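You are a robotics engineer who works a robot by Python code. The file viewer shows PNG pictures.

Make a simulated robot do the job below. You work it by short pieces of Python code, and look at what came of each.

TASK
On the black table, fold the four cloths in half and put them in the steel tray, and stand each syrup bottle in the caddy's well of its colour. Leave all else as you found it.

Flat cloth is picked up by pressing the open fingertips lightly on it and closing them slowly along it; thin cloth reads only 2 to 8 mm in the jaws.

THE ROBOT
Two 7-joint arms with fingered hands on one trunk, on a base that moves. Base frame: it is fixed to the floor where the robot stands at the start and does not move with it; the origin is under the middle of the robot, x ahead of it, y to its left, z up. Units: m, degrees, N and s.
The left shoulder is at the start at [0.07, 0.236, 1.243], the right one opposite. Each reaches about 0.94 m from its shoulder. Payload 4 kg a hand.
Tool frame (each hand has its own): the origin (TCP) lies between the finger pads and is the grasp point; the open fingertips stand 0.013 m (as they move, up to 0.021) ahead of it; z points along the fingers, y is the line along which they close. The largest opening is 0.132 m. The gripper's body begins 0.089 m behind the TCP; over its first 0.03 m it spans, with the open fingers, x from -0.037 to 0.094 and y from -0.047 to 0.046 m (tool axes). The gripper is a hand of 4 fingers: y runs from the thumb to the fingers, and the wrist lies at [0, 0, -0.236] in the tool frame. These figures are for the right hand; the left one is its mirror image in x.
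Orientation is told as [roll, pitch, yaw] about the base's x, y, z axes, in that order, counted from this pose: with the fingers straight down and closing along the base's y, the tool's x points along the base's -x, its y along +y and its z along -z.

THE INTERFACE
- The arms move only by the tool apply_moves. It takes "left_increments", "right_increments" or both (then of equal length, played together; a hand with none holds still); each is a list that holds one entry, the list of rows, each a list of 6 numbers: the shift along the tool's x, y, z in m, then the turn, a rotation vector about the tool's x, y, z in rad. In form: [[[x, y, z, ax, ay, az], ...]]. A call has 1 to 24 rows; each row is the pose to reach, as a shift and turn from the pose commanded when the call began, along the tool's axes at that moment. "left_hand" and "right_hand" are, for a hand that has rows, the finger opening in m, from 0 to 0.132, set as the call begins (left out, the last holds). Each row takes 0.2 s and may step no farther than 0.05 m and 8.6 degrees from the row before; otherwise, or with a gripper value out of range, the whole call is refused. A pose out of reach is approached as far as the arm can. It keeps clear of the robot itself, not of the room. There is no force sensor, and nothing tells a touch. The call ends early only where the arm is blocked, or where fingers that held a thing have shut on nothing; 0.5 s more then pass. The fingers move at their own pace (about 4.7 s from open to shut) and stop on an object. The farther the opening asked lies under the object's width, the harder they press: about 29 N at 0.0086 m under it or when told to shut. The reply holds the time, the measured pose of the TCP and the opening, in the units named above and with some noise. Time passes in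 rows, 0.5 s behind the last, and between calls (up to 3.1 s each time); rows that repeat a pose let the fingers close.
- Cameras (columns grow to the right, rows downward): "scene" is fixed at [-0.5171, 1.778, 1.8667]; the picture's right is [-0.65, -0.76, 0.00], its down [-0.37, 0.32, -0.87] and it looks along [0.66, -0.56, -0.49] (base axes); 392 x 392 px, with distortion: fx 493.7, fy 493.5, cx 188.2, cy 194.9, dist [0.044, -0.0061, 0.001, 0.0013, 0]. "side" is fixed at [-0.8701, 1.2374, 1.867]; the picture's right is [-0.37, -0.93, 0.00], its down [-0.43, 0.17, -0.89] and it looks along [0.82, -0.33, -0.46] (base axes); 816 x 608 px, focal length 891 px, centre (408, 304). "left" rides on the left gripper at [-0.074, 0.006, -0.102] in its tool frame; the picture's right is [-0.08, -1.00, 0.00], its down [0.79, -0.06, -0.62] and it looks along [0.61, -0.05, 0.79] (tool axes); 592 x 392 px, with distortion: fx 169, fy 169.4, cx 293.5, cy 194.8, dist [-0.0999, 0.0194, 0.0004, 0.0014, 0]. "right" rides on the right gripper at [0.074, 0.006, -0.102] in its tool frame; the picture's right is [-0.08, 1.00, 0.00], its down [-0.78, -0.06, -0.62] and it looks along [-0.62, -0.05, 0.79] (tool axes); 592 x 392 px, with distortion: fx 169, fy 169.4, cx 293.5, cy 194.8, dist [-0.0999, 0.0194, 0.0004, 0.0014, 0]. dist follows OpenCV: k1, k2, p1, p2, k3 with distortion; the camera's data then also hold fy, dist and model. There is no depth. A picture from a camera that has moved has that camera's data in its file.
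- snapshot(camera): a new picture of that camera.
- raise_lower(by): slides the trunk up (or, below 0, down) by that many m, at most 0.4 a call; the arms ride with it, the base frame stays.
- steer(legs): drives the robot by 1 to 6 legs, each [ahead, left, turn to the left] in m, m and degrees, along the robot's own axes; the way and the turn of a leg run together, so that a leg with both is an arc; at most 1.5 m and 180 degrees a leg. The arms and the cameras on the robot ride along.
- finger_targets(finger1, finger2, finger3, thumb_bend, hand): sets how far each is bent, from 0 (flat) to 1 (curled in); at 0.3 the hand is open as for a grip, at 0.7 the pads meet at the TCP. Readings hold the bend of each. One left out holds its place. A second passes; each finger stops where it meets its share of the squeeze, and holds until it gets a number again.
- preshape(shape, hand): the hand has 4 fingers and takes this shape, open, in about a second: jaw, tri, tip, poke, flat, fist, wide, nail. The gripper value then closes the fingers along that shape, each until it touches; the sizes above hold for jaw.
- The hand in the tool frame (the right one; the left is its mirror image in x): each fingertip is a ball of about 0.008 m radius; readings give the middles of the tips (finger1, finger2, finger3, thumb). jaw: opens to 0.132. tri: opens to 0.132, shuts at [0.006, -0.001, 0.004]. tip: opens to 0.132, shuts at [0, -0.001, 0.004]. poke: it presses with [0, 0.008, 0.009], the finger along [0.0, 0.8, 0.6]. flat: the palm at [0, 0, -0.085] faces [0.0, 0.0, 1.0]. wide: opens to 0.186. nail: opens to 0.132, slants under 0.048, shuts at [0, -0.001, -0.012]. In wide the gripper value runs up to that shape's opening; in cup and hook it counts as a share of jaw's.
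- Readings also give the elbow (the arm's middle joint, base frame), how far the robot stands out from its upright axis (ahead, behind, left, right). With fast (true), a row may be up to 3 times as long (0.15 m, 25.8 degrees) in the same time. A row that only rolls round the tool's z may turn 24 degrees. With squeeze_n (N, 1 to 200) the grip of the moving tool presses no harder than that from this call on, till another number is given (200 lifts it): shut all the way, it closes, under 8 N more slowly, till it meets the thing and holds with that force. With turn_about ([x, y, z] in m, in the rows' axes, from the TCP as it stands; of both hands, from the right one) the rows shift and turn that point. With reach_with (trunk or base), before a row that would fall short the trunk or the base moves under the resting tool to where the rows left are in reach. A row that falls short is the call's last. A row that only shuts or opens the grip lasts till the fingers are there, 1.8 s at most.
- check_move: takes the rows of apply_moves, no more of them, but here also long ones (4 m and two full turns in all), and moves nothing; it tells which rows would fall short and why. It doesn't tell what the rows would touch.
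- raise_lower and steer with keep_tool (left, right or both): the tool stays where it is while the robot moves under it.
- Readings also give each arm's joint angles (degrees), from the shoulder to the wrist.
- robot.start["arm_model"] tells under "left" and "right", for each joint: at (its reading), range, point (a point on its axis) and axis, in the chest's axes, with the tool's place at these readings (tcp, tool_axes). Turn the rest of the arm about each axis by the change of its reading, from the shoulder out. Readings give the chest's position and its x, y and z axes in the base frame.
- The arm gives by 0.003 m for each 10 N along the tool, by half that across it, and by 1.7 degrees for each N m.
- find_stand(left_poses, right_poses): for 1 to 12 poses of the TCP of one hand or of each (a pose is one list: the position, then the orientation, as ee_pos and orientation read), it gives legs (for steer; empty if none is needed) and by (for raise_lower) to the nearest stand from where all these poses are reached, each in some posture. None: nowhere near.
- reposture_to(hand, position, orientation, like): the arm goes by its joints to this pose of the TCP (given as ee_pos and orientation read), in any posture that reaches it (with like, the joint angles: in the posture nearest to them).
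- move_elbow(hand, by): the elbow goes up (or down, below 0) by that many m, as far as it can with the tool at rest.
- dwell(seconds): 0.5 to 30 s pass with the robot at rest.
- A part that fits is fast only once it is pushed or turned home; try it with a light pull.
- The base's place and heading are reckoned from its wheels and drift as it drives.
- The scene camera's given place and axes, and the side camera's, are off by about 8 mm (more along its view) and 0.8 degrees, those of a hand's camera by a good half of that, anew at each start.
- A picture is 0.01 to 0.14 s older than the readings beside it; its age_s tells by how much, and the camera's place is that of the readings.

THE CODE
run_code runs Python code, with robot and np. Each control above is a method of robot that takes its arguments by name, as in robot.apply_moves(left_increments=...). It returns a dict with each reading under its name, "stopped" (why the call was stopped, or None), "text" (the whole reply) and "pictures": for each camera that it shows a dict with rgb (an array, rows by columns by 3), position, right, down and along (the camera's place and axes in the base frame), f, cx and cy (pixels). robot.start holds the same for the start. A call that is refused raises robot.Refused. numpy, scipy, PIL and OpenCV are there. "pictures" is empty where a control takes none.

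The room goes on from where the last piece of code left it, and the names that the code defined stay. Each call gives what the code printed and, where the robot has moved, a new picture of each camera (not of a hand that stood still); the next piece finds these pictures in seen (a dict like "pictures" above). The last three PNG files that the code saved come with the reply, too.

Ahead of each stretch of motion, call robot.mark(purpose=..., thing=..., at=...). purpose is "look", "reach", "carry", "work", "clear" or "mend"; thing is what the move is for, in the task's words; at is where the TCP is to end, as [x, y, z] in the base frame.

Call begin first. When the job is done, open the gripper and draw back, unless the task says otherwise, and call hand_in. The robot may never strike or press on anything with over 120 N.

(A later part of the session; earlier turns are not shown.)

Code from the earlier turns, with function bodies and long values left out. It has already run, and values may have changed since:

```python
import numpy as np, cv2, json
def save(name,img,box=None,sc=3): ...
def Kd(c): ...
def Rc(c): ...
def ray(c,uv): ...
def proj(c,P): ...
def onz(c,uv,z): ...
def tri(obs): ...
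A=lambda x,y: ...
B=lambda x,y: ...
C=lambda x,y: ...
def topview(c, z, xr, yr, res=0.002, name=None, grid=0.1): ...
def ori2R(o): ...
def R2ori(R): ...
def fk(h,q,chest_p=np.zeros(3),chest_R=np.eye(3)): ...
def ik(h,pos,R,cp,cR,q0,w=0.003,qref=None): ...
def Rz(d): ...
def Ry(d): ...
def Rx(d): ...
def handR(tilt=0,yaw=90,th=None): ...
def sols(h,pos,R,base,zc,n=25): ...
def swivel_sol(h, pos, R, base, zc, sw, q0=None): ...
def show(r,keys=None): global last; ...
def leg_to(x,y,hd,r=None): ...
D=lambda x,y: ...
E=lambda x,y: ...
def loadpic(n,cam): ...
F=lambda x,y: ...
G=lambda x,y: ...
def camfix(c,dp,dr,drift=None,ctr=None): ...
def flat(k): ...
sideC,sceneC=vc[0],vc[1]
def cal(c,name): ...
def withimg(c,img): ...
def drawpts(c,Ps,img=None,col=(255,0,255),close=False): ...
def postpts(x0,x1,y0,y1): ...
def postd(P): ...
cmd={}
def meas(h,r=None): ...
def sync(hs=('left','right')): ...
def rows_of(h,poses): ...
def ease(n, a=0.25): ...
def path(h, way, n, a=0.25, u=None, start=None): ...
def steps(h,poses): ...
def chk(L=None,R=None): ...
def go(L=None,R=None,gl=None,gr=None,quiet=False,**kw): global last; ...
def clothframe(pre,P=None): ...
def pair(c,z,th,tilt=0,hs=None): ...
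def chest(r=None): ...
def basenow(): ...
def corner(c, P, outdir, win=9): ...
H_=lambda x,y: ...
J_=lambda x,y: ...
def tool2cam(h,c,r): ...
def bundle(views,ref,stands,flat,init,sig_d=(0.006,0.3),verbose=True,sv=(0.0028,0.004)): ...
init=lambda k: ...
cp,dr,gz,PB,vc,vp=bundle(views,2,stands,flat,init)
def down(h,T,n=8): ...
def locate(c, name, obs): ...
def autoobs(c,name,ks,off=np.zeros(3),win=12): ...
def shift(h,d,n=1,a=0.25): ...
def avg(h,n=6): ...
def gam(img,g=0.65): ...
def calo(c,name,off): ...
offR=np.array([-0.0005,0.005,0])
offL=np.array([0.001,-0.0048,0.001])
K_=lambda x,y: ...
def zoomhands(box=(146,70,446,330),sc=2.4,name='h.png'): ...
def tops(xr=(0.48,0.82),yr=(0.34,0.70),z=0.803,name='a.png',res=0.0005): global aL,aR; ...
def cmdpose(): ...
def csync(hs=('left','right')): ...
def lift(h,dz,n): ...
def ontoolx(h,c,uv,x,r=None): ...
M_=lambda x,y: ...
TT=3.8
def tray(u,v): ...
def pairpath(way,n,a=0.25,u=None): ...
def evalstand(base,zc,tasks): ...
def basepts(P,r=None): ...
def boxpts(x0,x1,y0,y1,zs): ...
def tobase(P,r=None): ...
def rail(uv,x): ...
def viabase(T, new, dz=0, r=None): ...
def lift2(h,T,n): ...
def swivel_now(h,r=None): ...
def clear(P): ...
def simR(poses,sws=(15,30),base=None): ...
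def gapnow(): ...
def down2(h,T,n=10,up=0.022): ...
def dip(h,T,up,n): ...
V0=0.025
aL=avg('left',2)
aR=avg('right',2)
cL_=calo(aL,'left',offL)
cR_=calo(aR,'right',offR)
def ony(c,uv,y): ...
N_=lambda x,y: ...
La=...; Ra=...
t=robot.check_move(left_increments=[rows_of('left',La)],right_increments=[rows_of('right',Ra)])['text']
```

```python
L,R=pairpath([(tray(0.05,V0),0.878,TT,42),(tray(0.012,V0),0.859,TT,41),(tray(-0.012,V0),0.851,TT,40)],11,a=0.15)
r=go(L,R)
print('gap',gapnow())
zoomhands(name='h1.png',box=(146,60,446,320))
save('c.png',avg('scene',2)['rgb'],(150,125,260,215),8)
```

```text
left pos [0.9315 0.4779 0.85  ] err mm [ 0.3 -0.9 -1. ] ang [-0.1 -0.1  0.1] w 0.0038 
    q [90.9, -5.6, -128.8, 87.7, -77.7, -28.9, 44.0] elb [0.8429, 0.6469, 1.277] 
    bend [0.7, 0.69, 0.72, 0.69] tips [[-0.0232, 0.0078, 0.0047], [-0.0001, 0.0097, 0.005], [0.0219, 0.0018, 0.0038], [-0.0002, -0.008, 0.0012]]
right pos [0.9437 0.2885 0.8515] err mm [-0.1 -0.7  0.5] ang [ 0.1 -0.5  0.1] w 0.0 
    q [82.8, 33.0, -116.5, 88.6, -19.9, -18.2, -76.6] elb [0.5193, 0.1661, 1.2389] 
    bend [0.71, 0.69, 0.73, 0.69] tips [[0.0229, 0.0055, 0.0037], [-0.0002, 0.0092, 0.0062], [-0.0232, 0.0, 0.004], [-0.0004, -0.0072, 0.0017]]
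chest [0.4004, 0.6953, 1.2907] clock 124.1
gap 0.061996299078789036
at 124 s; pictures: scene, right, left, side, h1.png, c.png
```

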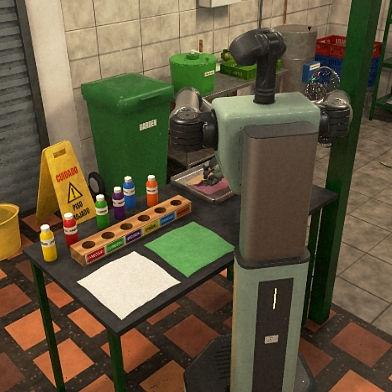

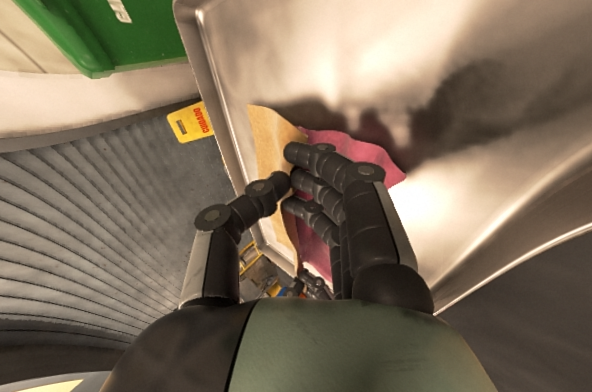

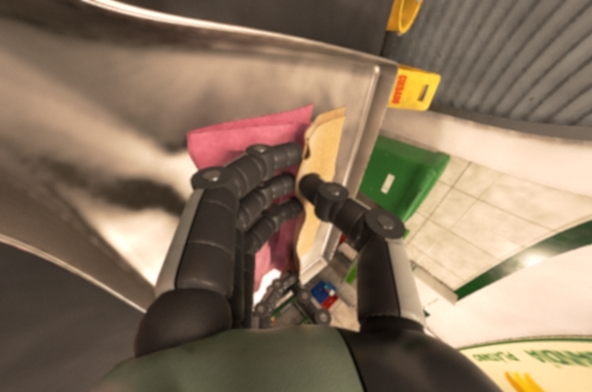

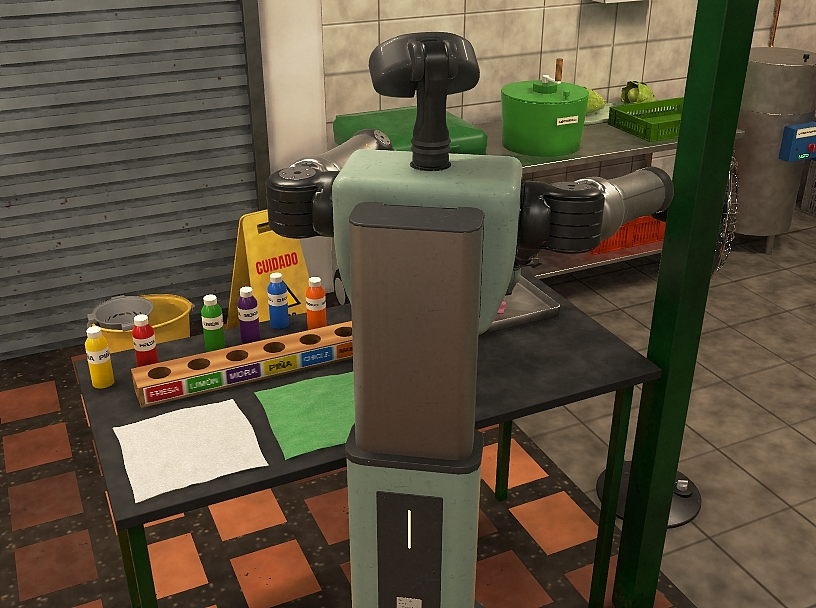

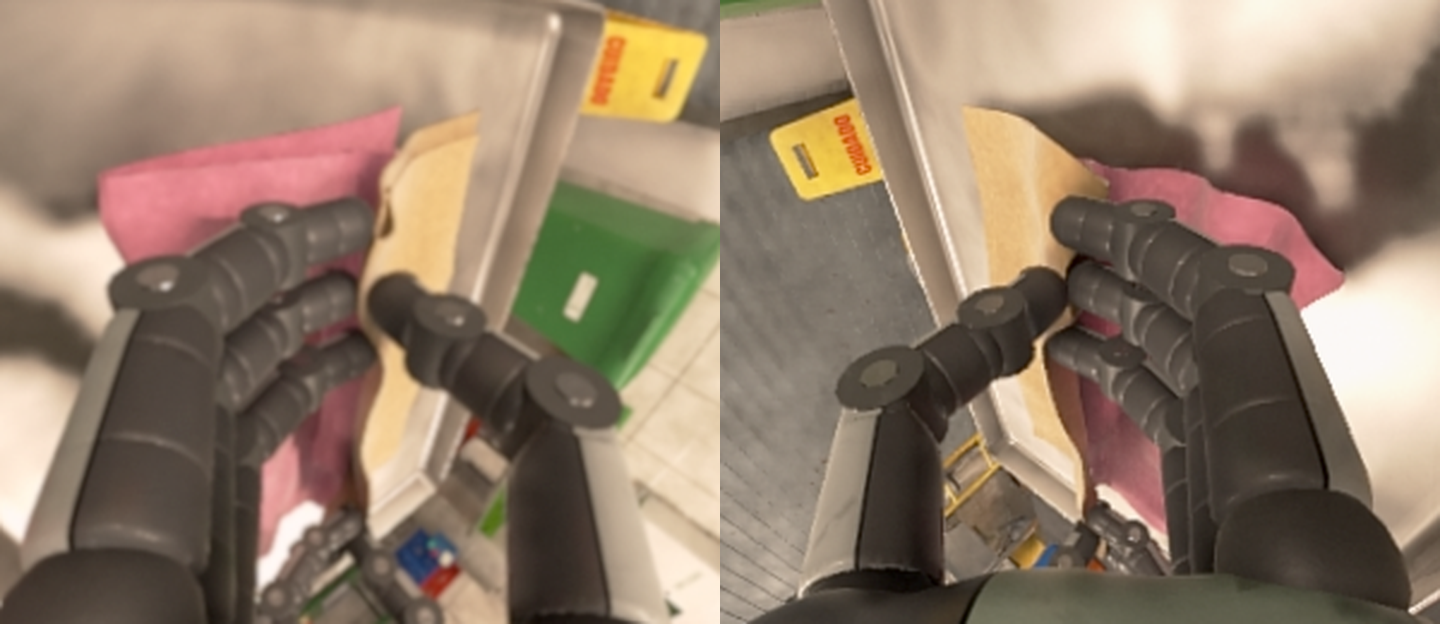

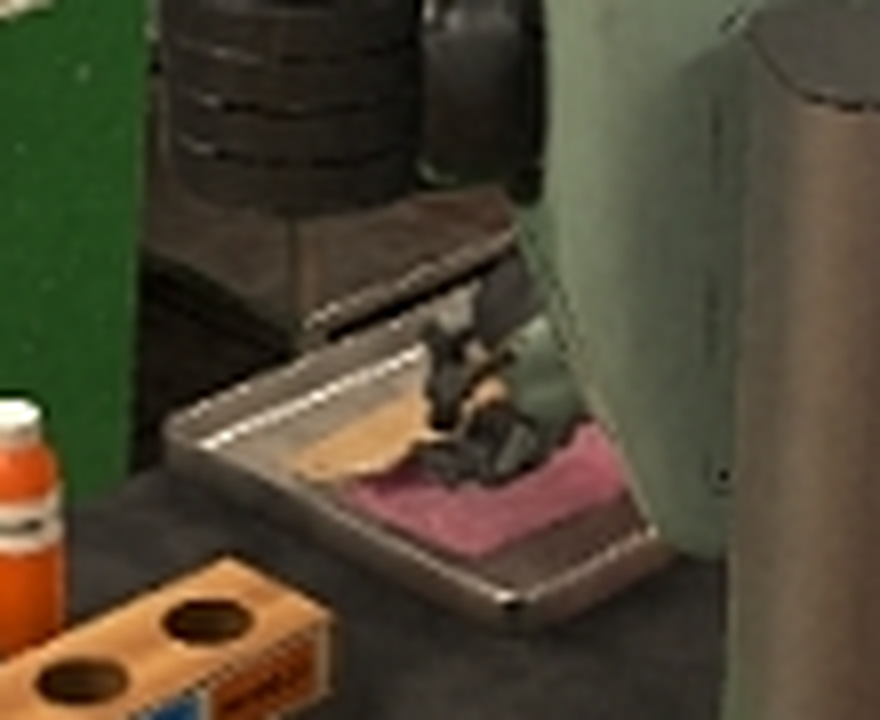

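```python
robot.mark(purpose='clear',thing='tan cloth',at=[0.90,0.40,0.93])
L,R=pairpath([(tray(-0.03,V0),0.868,TT,39),(tray(-0.05,V0+0.012),0.93,TT,22)],9,a=0.3)
L=[cmd['left']]*3+L;R=[cmd['right']]*3+R
r=go(L,R,0.04,0.04)
print('gap',gapnow())
zoomhands(name='h1.png',box=(146,60,446,320))
tops(xr=(0.82,1.12),yr=(0.20,0.56),z=0.812)
save('c.png',avg('scene',2)['rgb'],(150,125,260,215),8)
```

```text
left pos [0.8934 0.4882 0.9289] err mm [ 0.9 -0.  -1.1] ang [ 0.2  0.  -0.1] w 0.0391 
    q [105.7, 4.9, -121.8, 101.9, -71.1, -7.9, 38.6] elb [0.8703, 0.702, 1.37] 
    bend [0.58, 0.58, 0.58, 0.58] tips [[-0.023, 0.0274, 0.0049], [0.0, 0.0279, 0.0059], [0.0232, 0.0278, 0.0047], [-0.0004, -0.0296, 0.0041]]
right pos [0.9048 0.2974 0.9306] err mm [-0.3 -1.3  0.6] ang [ 0.  -0.1 -0.2] w 0.0391 
    q [96.6, 29.3, -112.4, 92.0, -51.3, -5.9, -61.1] elb [0.5419, 0.1771, 1.3161] 
    bend [0.58, 0.58, 0.58, 0.58] tips [[0.0223, 0.0284, 0.0042], [-0.0003, 0.0284, 0.0051], [-0.0235, 0.0278, 0.005], [0.0001, -0.03, 0.0032]]
chest [0.4005, 0.6955, 1.2906] clock 127.6
gap 0.07302721395160025
at 128 s; pictures: scene, right, left, side, h1.png, a.png, c.png
```

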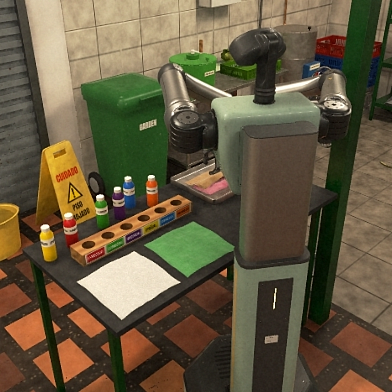

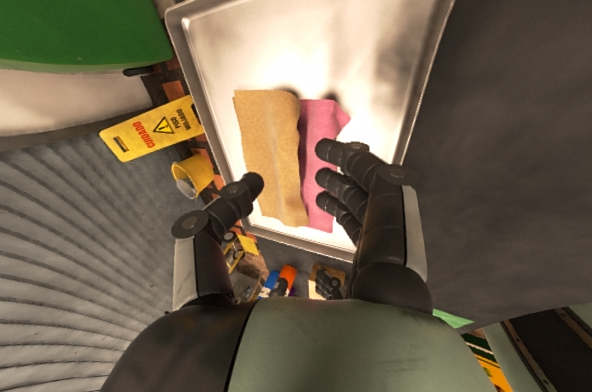

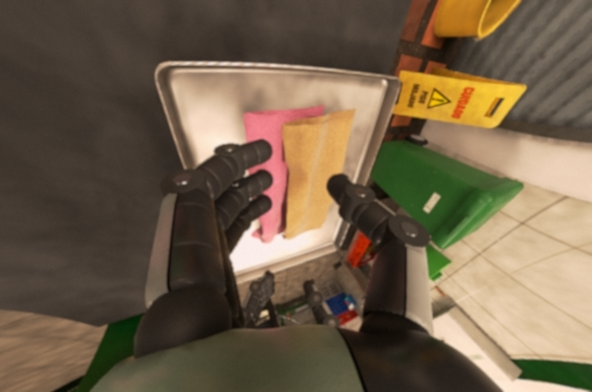

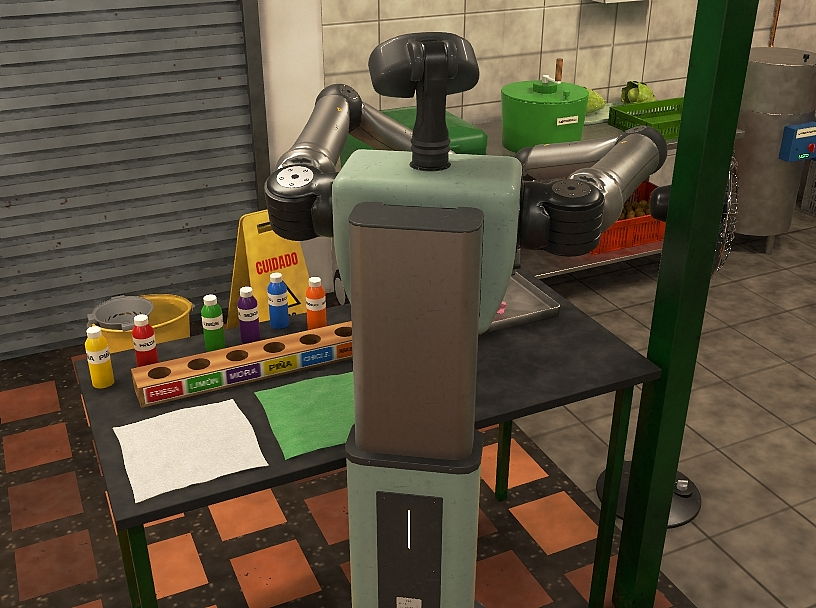

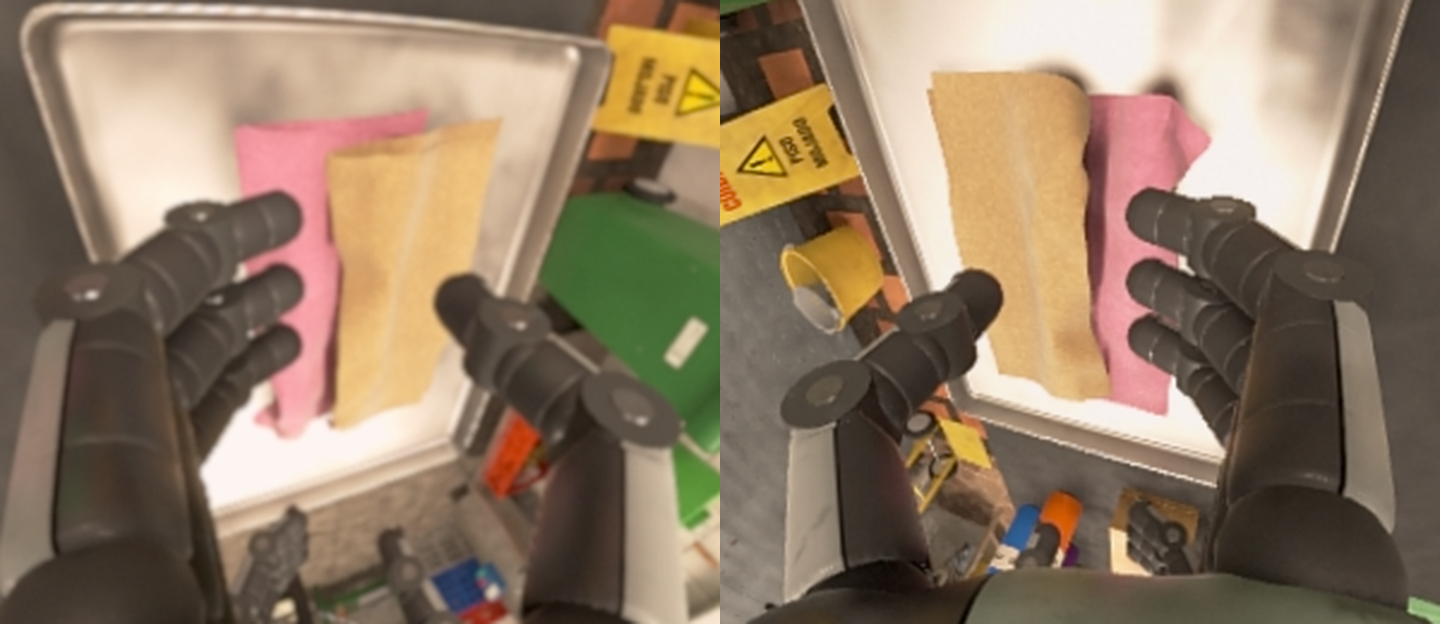

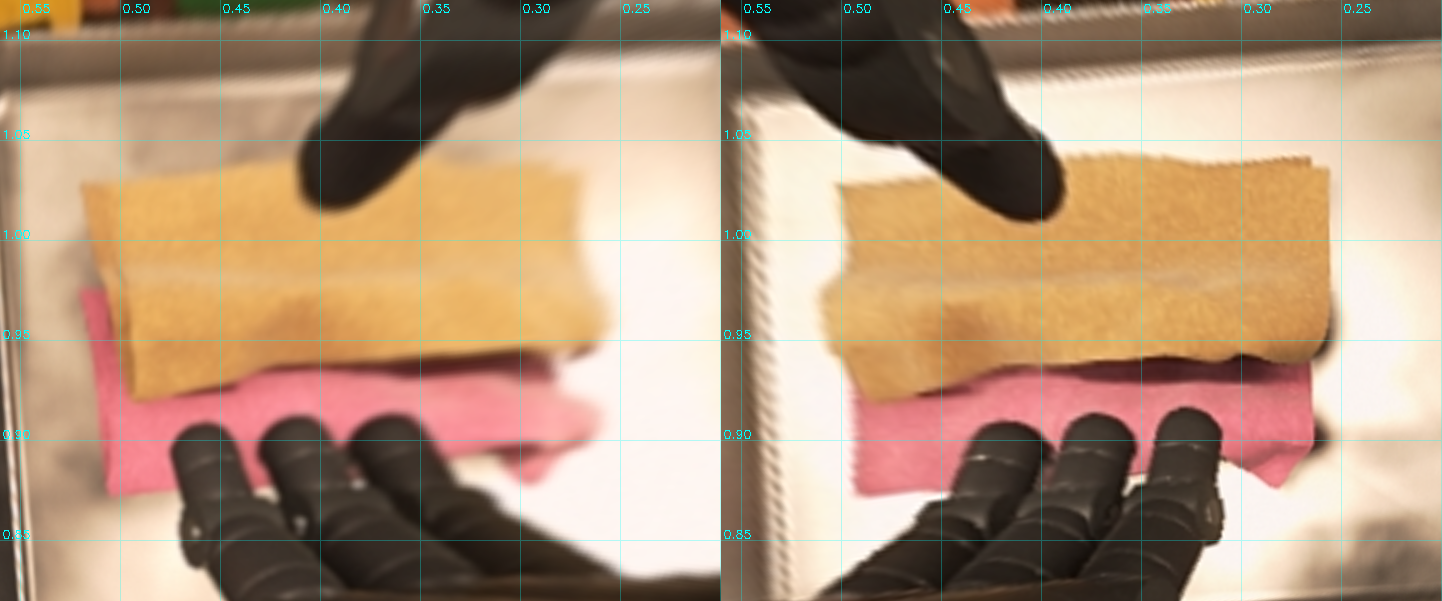

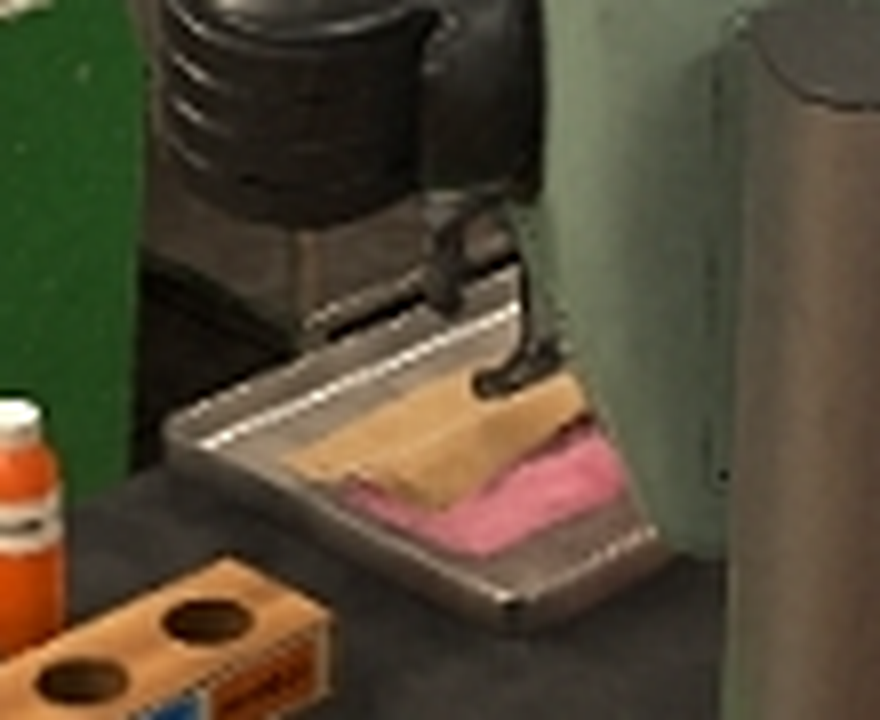

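```python
HS=0.095
c,th=clothframe('g');print(c,th,clothframe('w'))
Lp,Rp=pair(c,0.812,th)
tk={'pinch':(Lp[0],Rp[0],0),'up':(Lp[0]+[0.02,-0.03,0.15],Rp[0]+[0.02,-0.03,0.15],0)}
for base in[(0.23,0.88,-20),(0.24,0.92,-25),(0.22,0.85,-15)]: evalstand(base,1.29,tk)
```

```text
[0.6262 0.8186 0.803 ] 1.8479626105919422 (array([0.607 , 1.1078, 0.8033]), np.float64(4.774723662555664))
(0.23, 0.88, -20) 1.29 
    pinch d=0.470 eR=0.000 [  92.    5. -125.   98.  -56.   -3.  -22.] eL=0.000 [  82.   38. -115.  122.  -66.  -21.   14.]
    up    d=0.435 eR=0.000 [ 109.   13. -116.  107.  -64.   12.  -21.] eL=0.000 [ 103.   36. -109.  129.  -75.    1.   25.]
(0.24, 0.92, -25) 1.29 
    pinch d=0.482 eR=0.000 [  92.    6. -125.   97.  -56.   -2.  -28.] eL=0.000 [  82.   36. -116.  122.  -66.  -21.   22.]
    up    d=0.454 eR=0.000 [ 108.   13. -116.  105.  -64.   12.  -28.] eL=0.000 [ 103.   35. -108.  130.  -75.    1.   32.]
(0.22, 0.85, -15) 1.29 
    pinch d=0.463 eR=0.000 [  92.    6. -125.   99.  -56.   -3.  -17.] eL=0.000 [  82.   38. -115.  119.  -66.  -19.    7.]
    up    d=0.423 eR=0.000 [ 109.   14. -116.  108.  -64.   11.  -16.] eL=0.000 [ 103.   36. -109.  127.  -75.    2.   18.]
at 128 s; pictures: none, as the robot has not moved
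```

```python
robot.mark(purpose='reach',thing='green cloth',at=[0.626,0.819,0.87])
r=robot.steer(legs=[leg_to(0.24,0.92,-27)]);show(r,['left_ee_pos','right_ee_pos','robot x, y, heading']);sync()
pg0={h:avg(h,2) for h in('left','right')}
L,R=pairpath([((0.66,0.77),0.915,th,4),(c,0.868,th,-0.8)],11)
t=robot.check_move(left_increments=[rows_of('left',L)],right_increments=[rows_of('right',R)])['text'];print(t[:100])
if t.startswith('every'):
    r=go(L,R)
    tops(xr=(0.46,0.80),yr=(0.65,0.99),z=0.803)
```

```text
left_ee_pos [0.7512, 0.7351, 0.93]
right_ee_pos [0.7725, 0.546, 0.932]
robot x, y, heading [0.2474, 0.9163, -26.8]
every row is in reach
left fingertips at the last pose, as now bent (base frame): [[0.595, 0.935, 0.
left pos [0.6236 0.9122 0.8675] err mm [ 0.4 -1.3 -0.5] ang [-0.2 -0.  -0. ] w 0.0391 
    q [99.1, 34.4, -126.8, 132.1, -60.2, -14.2, 29.9] elb [0.76, 1.119, 1.3219] 
    bend [0.58, 0.58, 0.58, 0.58] tips [[-0.023, 0.0274, 0.0049], [0.0, 0.0279, 0.0059], [0.0232, 0.0278, 0.0047], [-0.0004, -0.0296, 0.0041]]
right pos [0.6307 0.7233 0.8668] err mm [ 1.4 -0.3 -1.2] ang [-0.1 -0.   0.1] w 0.0391 
    q [90.4, 9.0, -111.1, 101.2, -69.6, -3.1, -27.3] elb [0.5001, 0.4969, 1.2839] 
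    bend [0.58, 0.58, 0.58, 0.58] tips [[0.0223, 0.0284, 0.0042], [-0.0003, 0.0284, 0.0051], [-0.0235, 0.0278, 0.005], [0.0001, -0.03, 0.0032]]
chest [0.249, 0.9174, 1.2925] clock 133.2
at 133 s; pictures: scene, right, left, side, a.png
```

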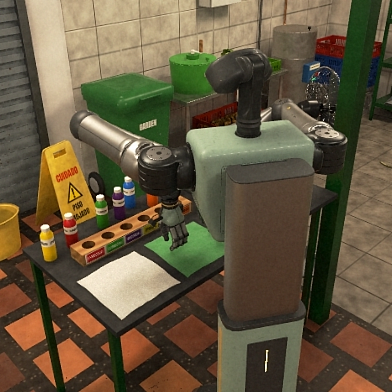

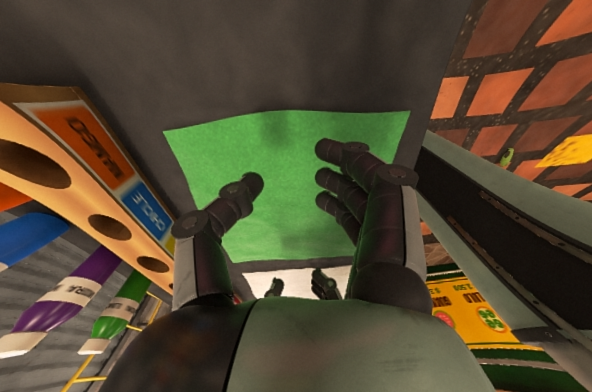

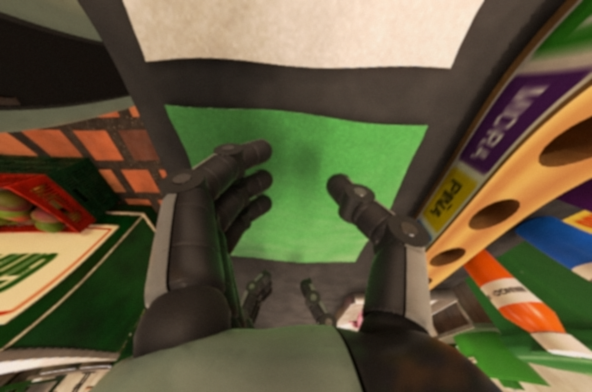

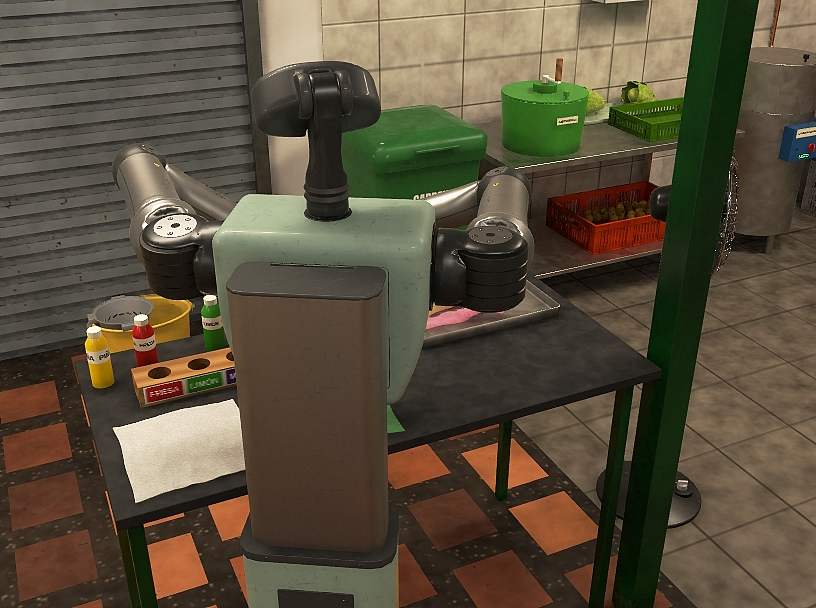

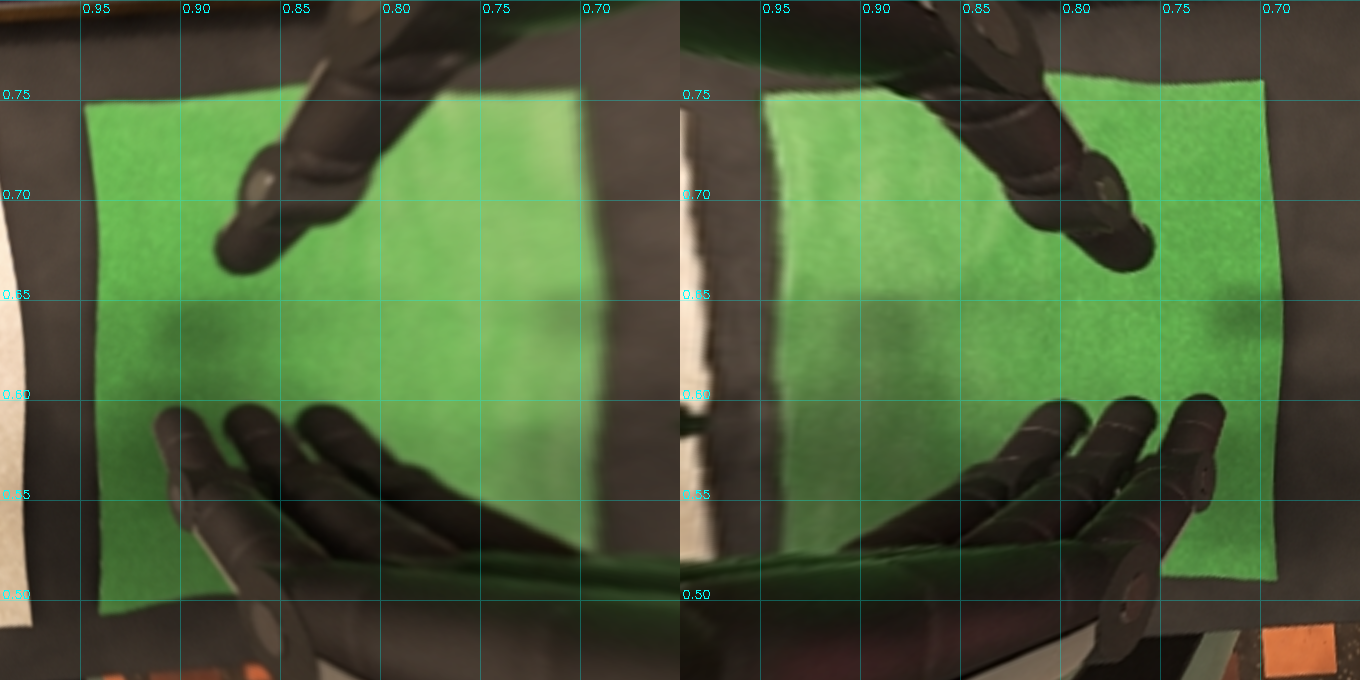

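```python
robot.mark(purpose='reach',thing='green cloth',at=[0.628,0.816,0.809])
Rd=handR(-0.9,90,2.6)
Lt=(np.array([0.622,0.915,0.8095]),Rd);Rt=(np.array([0.6325,0.7175,0.8095]),Rd)
r=go(down('left',Lt,8),down('right',Rt,8),squeeze_n=20)
tops(xr=(0.46,0.80),yr=(0.65,0.99),z=0.803)
```

```text
left pos [0.6218 0.9139 0.8129] err mm [-0.2 -1.1  3.4] ang [ 0.  -0.2 -0.2] w 0.0405 
    q [89.8, 34.2, -126.8, 125.7, -58.4, -20.1, 24.8] elb [0.761, 1.117, 1.2711] 
    bend [0.58, 0.58, 0.58, 0.58] tips [[-0.023, 0.0274, 0.0049], [-0.0009, 0.0271, 0.0053], [0.0232, 0.0278, 0.0047], [0.0003, -0.0301, 0.0025]]
right pos [0.6339 0.7165 0.8132] err mm [ 1.4 -1.   3.7] ang [-0.2 -0.4 -0.2] w 0.0401 
    q [85.4, 8.0, -114.8, 95.2, -65.4, -6.5, -32.4] elb [0.4999, 0.5031, 1.25] 
    bend [0.58, 0.58, 0.58, 0.58] tips [[0.0223, 0.0284, 0.0042], [-0.0003, 0.0284, 0.0051], [-0.0235, 0.0278, 0.005], [-0.0004, -0.0289, 0.0029]]
chest [0.2468, 0.9183, 1.2903] clock 135.3
at 135 s; pictures: scene, right, left, side, a.png
```

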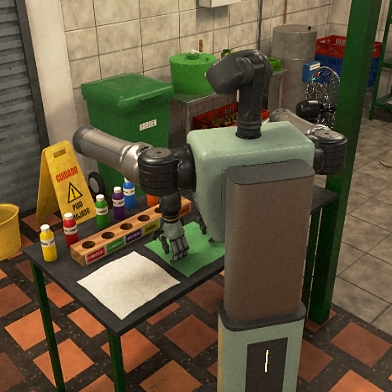

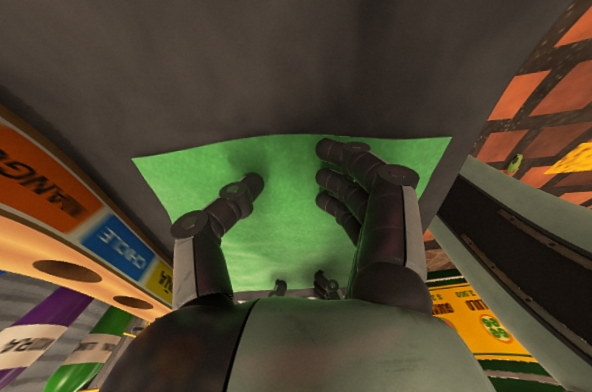

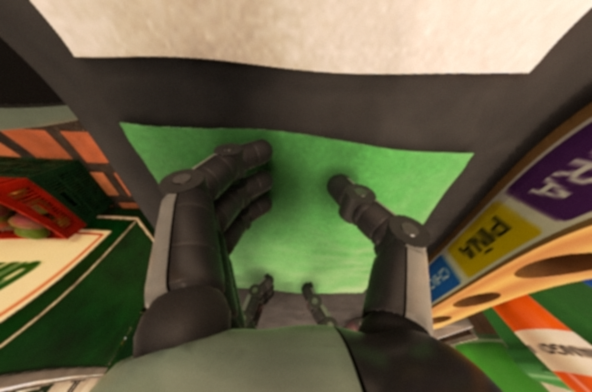

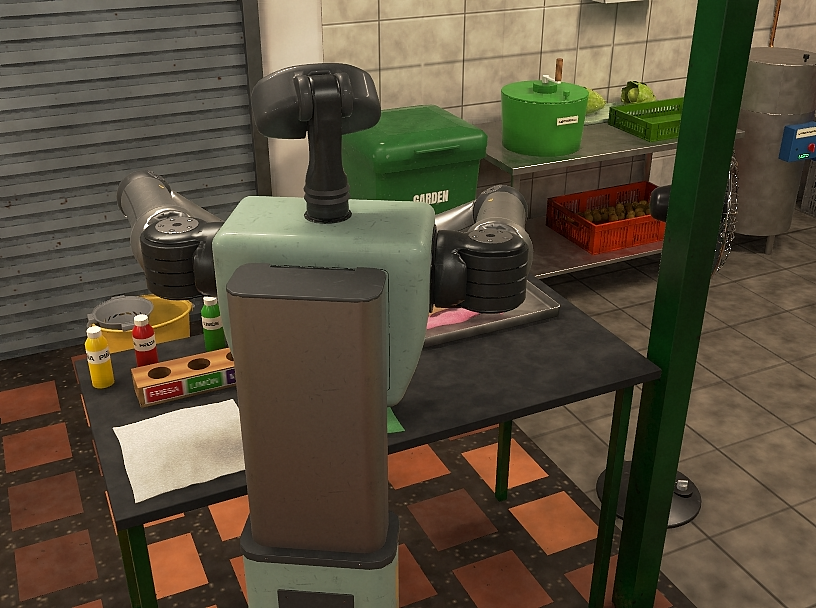

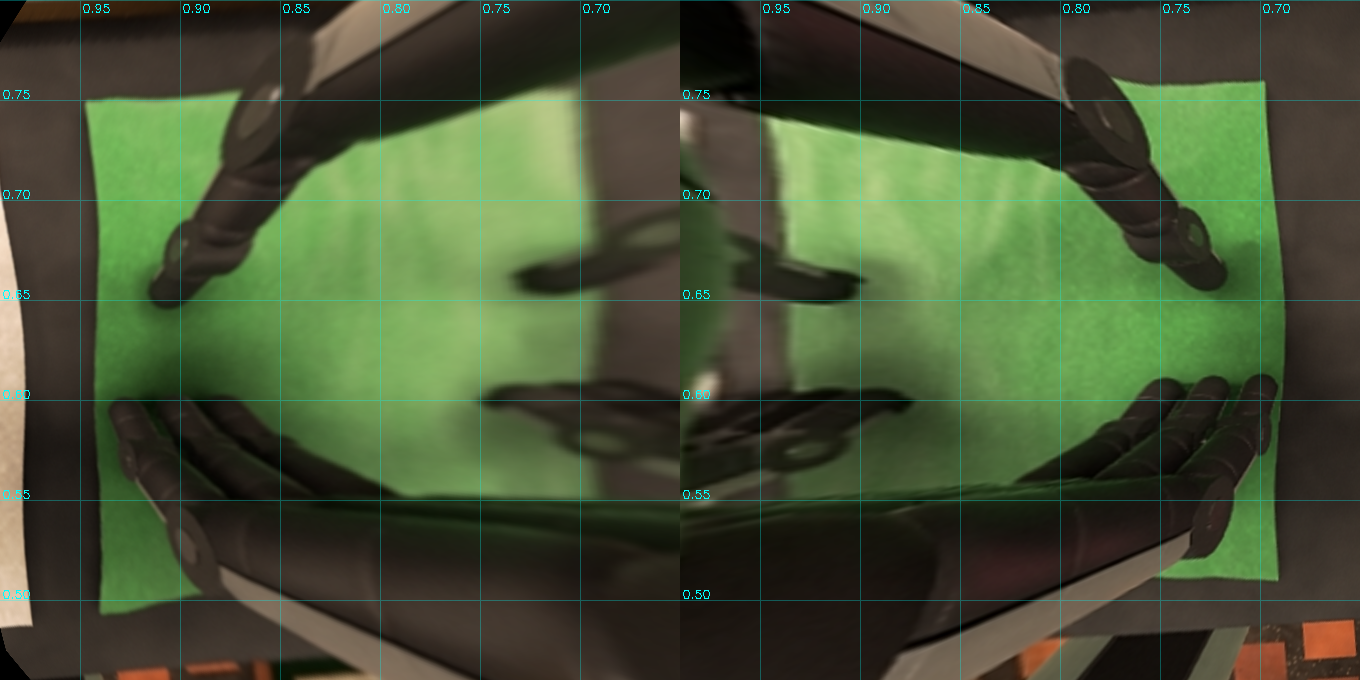

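```python
Rd=handR(-0.45,90,2.6)
Lt=(np.array([0.622,0.915,0.8085]),Rd);Rt=(np.array([0.6325,0.7175,0.8087]),Rd)
r=go([Lt]*4,[Rt]*4,0.02,0.02)
zoomhands(name='h1.png')
tops(xr=(0.46,0.80),yr=(0.65,0.99),z=0.803)
```

```text
left pos [0.6188 0.9136 0.8119] err mm [-3.2 -1.4  3.4] ang [-0.   0.7 -0.3] w 0.0327 
    q [89.7, 34.1, -126.8, 125.6, -58.2, -19.7, 24.7] elb [0.7611, 1.116, 1.269] 
    bend [0.61, 0.63, 0.65, 0.6] tips [[-0.023, 0.0241, 0.0035], [-0.0001, 0.0199, 0.0038], [0.0232, 0.016, 0.0036], [-0.0001, -0.0222, 0.0011]]
right pos [0.6297 0.7164 0.8115] err mm [-2.8 -1.1  2.8] ang [-0.3  0.4 -0.2] w 0.0224 
    q [85.3, 8.0, -115.0, 95.4, -65.6, -6.5, -32.3] elb [0.4998, 0.5029, 1.2481] 
    bend [0.62, 0.69, 0.7, 0.66] tips [[0.0224, 0.0222, 0.0041], [0.0003, 0.0125, 0.0017], [-0.0237, 0.0112, 0.002], [-0.0009, -0.0072, -0.0021]]
chest [0.2457, 0.9181, 1.29] clock 136.6
at 137 s; pictures: scene, right, left, side, h1.png, a.png
```

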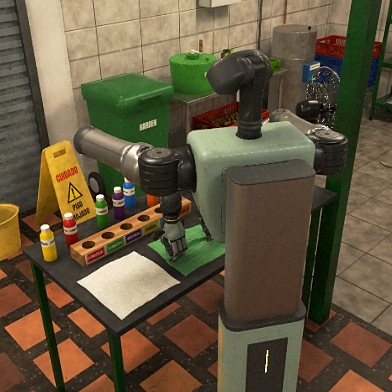

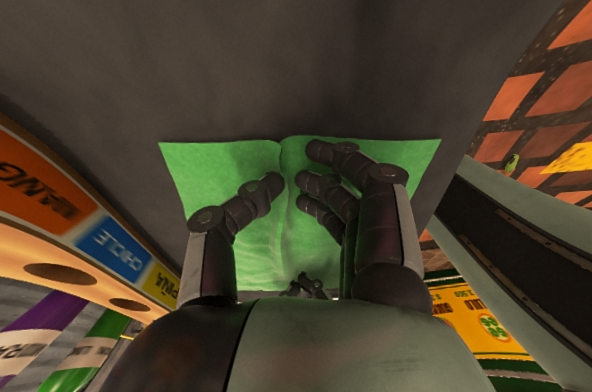

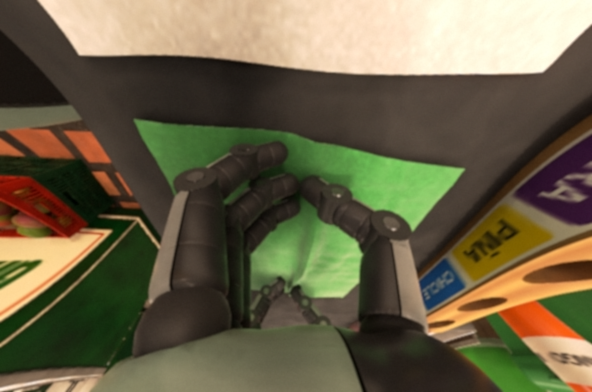

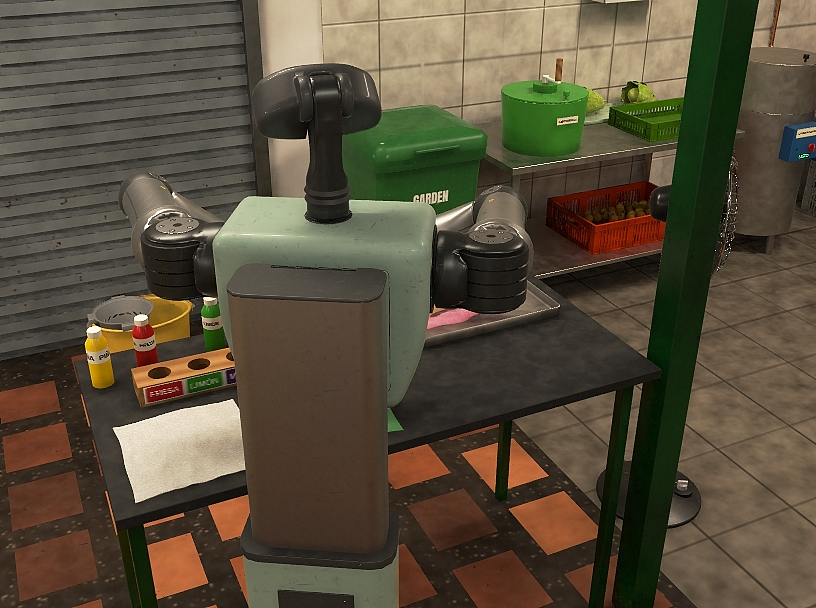

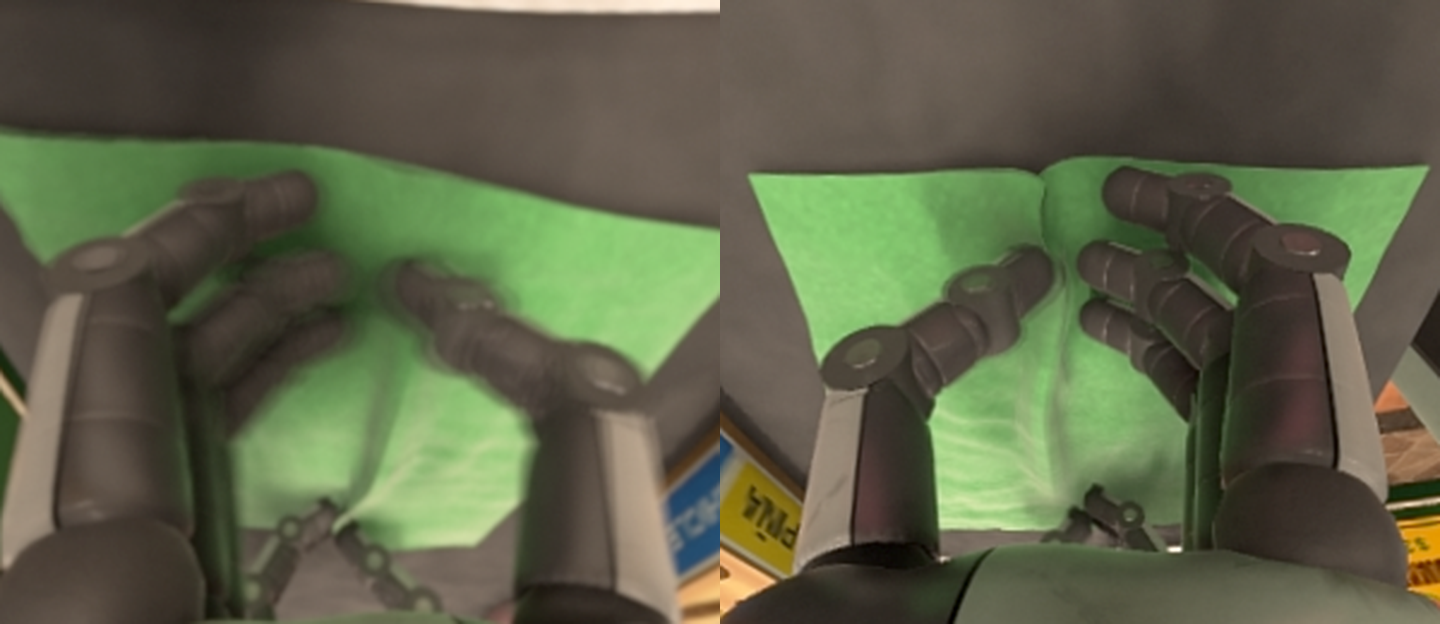

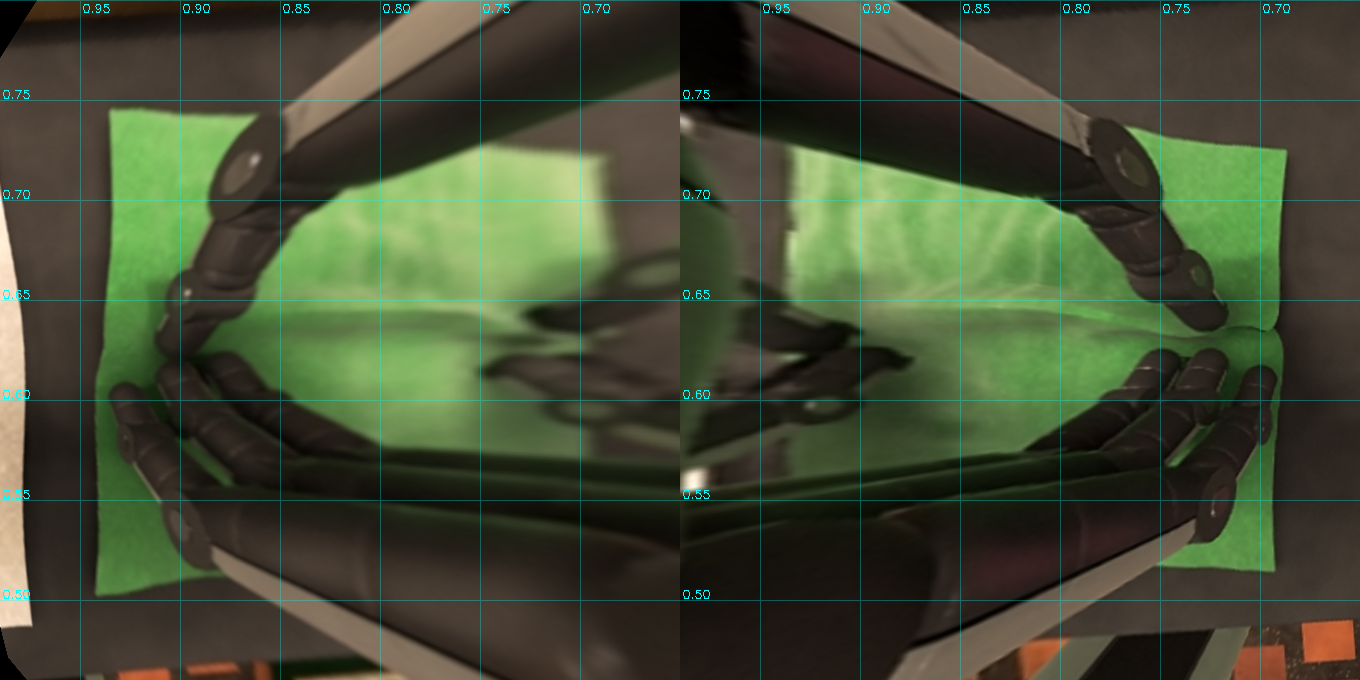

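```python
robot.mark(purpose='mend',thing='green cloth',at=[0.622,0.915,0.81])
R=path('right',[(cmd['right'][0]+[0,0,0.003],cmd['right'][1])],3)
Lt=(np.array([0.622,0.915,0.8095]),Rx(0.8)@handR(-1.1,90,2.6))
L=dip('left',Lt,0.014,12)
r=go(L[:3],R,0.04,0.0,squeeze_n=7)
r=go(L[3:],None,0.04,None,squeeze_n=200)
zoomhands(name='h1.png')
tops(xr=(0.46,0.80),yr=(0.65,0.99),z=0.803)
```

```text
left pos [0.6221 0.9133 0.8222] err mm [ 0.1 -1.7 -0.5] ang [-0.2  0.  -0.1] w 0.039 
    q [90.9, 34.5, -126.2, 127.1, -59.4, -19.5, 26.1] elb [0.761, 1.119, 1.2771] 
    bend [0.58, 0.58, 0.58, 0.58] tips [[-0.0226, 0.0278, 0.0051], [0.0002, 0.0284, 0.0057], [0.0229, 0.0276, 0.0045], [0.0, -0.0303, 0.0037]]
right pos [0.6319 0.7166 0.8131] err mm [-0.6 -0.9  1.4] ang [-0.3  0.4 -0.2] w 0.0127 
    q [85.5, 8.0, -114.8, 95.5, -65.8, -6.4, -32.1] elb [0.5002, 0.503, 1.25] 
    bend [0.63, 0.7, 0.7, 0.67] tips [[0.0223, 0.0205, 0.0056], [-0.0002, 0.0099, 0.0037], [-0.0229, 0.0092, 0.0045], [0.0001, -0.011, 0.0012]]
chest [0.2479, 0.9177, 1.2898] clock 138.5
left pos [0.6212 0.9142 0.813 ] err mm [-0.8 -0.8  3.5] ang [-0.   0.2 -0.3] w 0.0393 
    q [89.7, 33.8, -126.3, 125.2, -59.2, -18.9, 25.0] elb [0.761, 1.1139, 1.2699] 
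    bend [0.58, 0.58, 0.58, 0.58] tips [[-0.0226, 0.0278, 0.0051], [-0.0001, 0.0277, 0.0057], [0.0229, 0.0276, 0.0045], [0.0, -0.0303, 0.0037]]
chest [0.2466, 0.9184, 1.2903] clock 140.6
at 141 s; pictures: scene, right, left, side, h1.png, a.png
```

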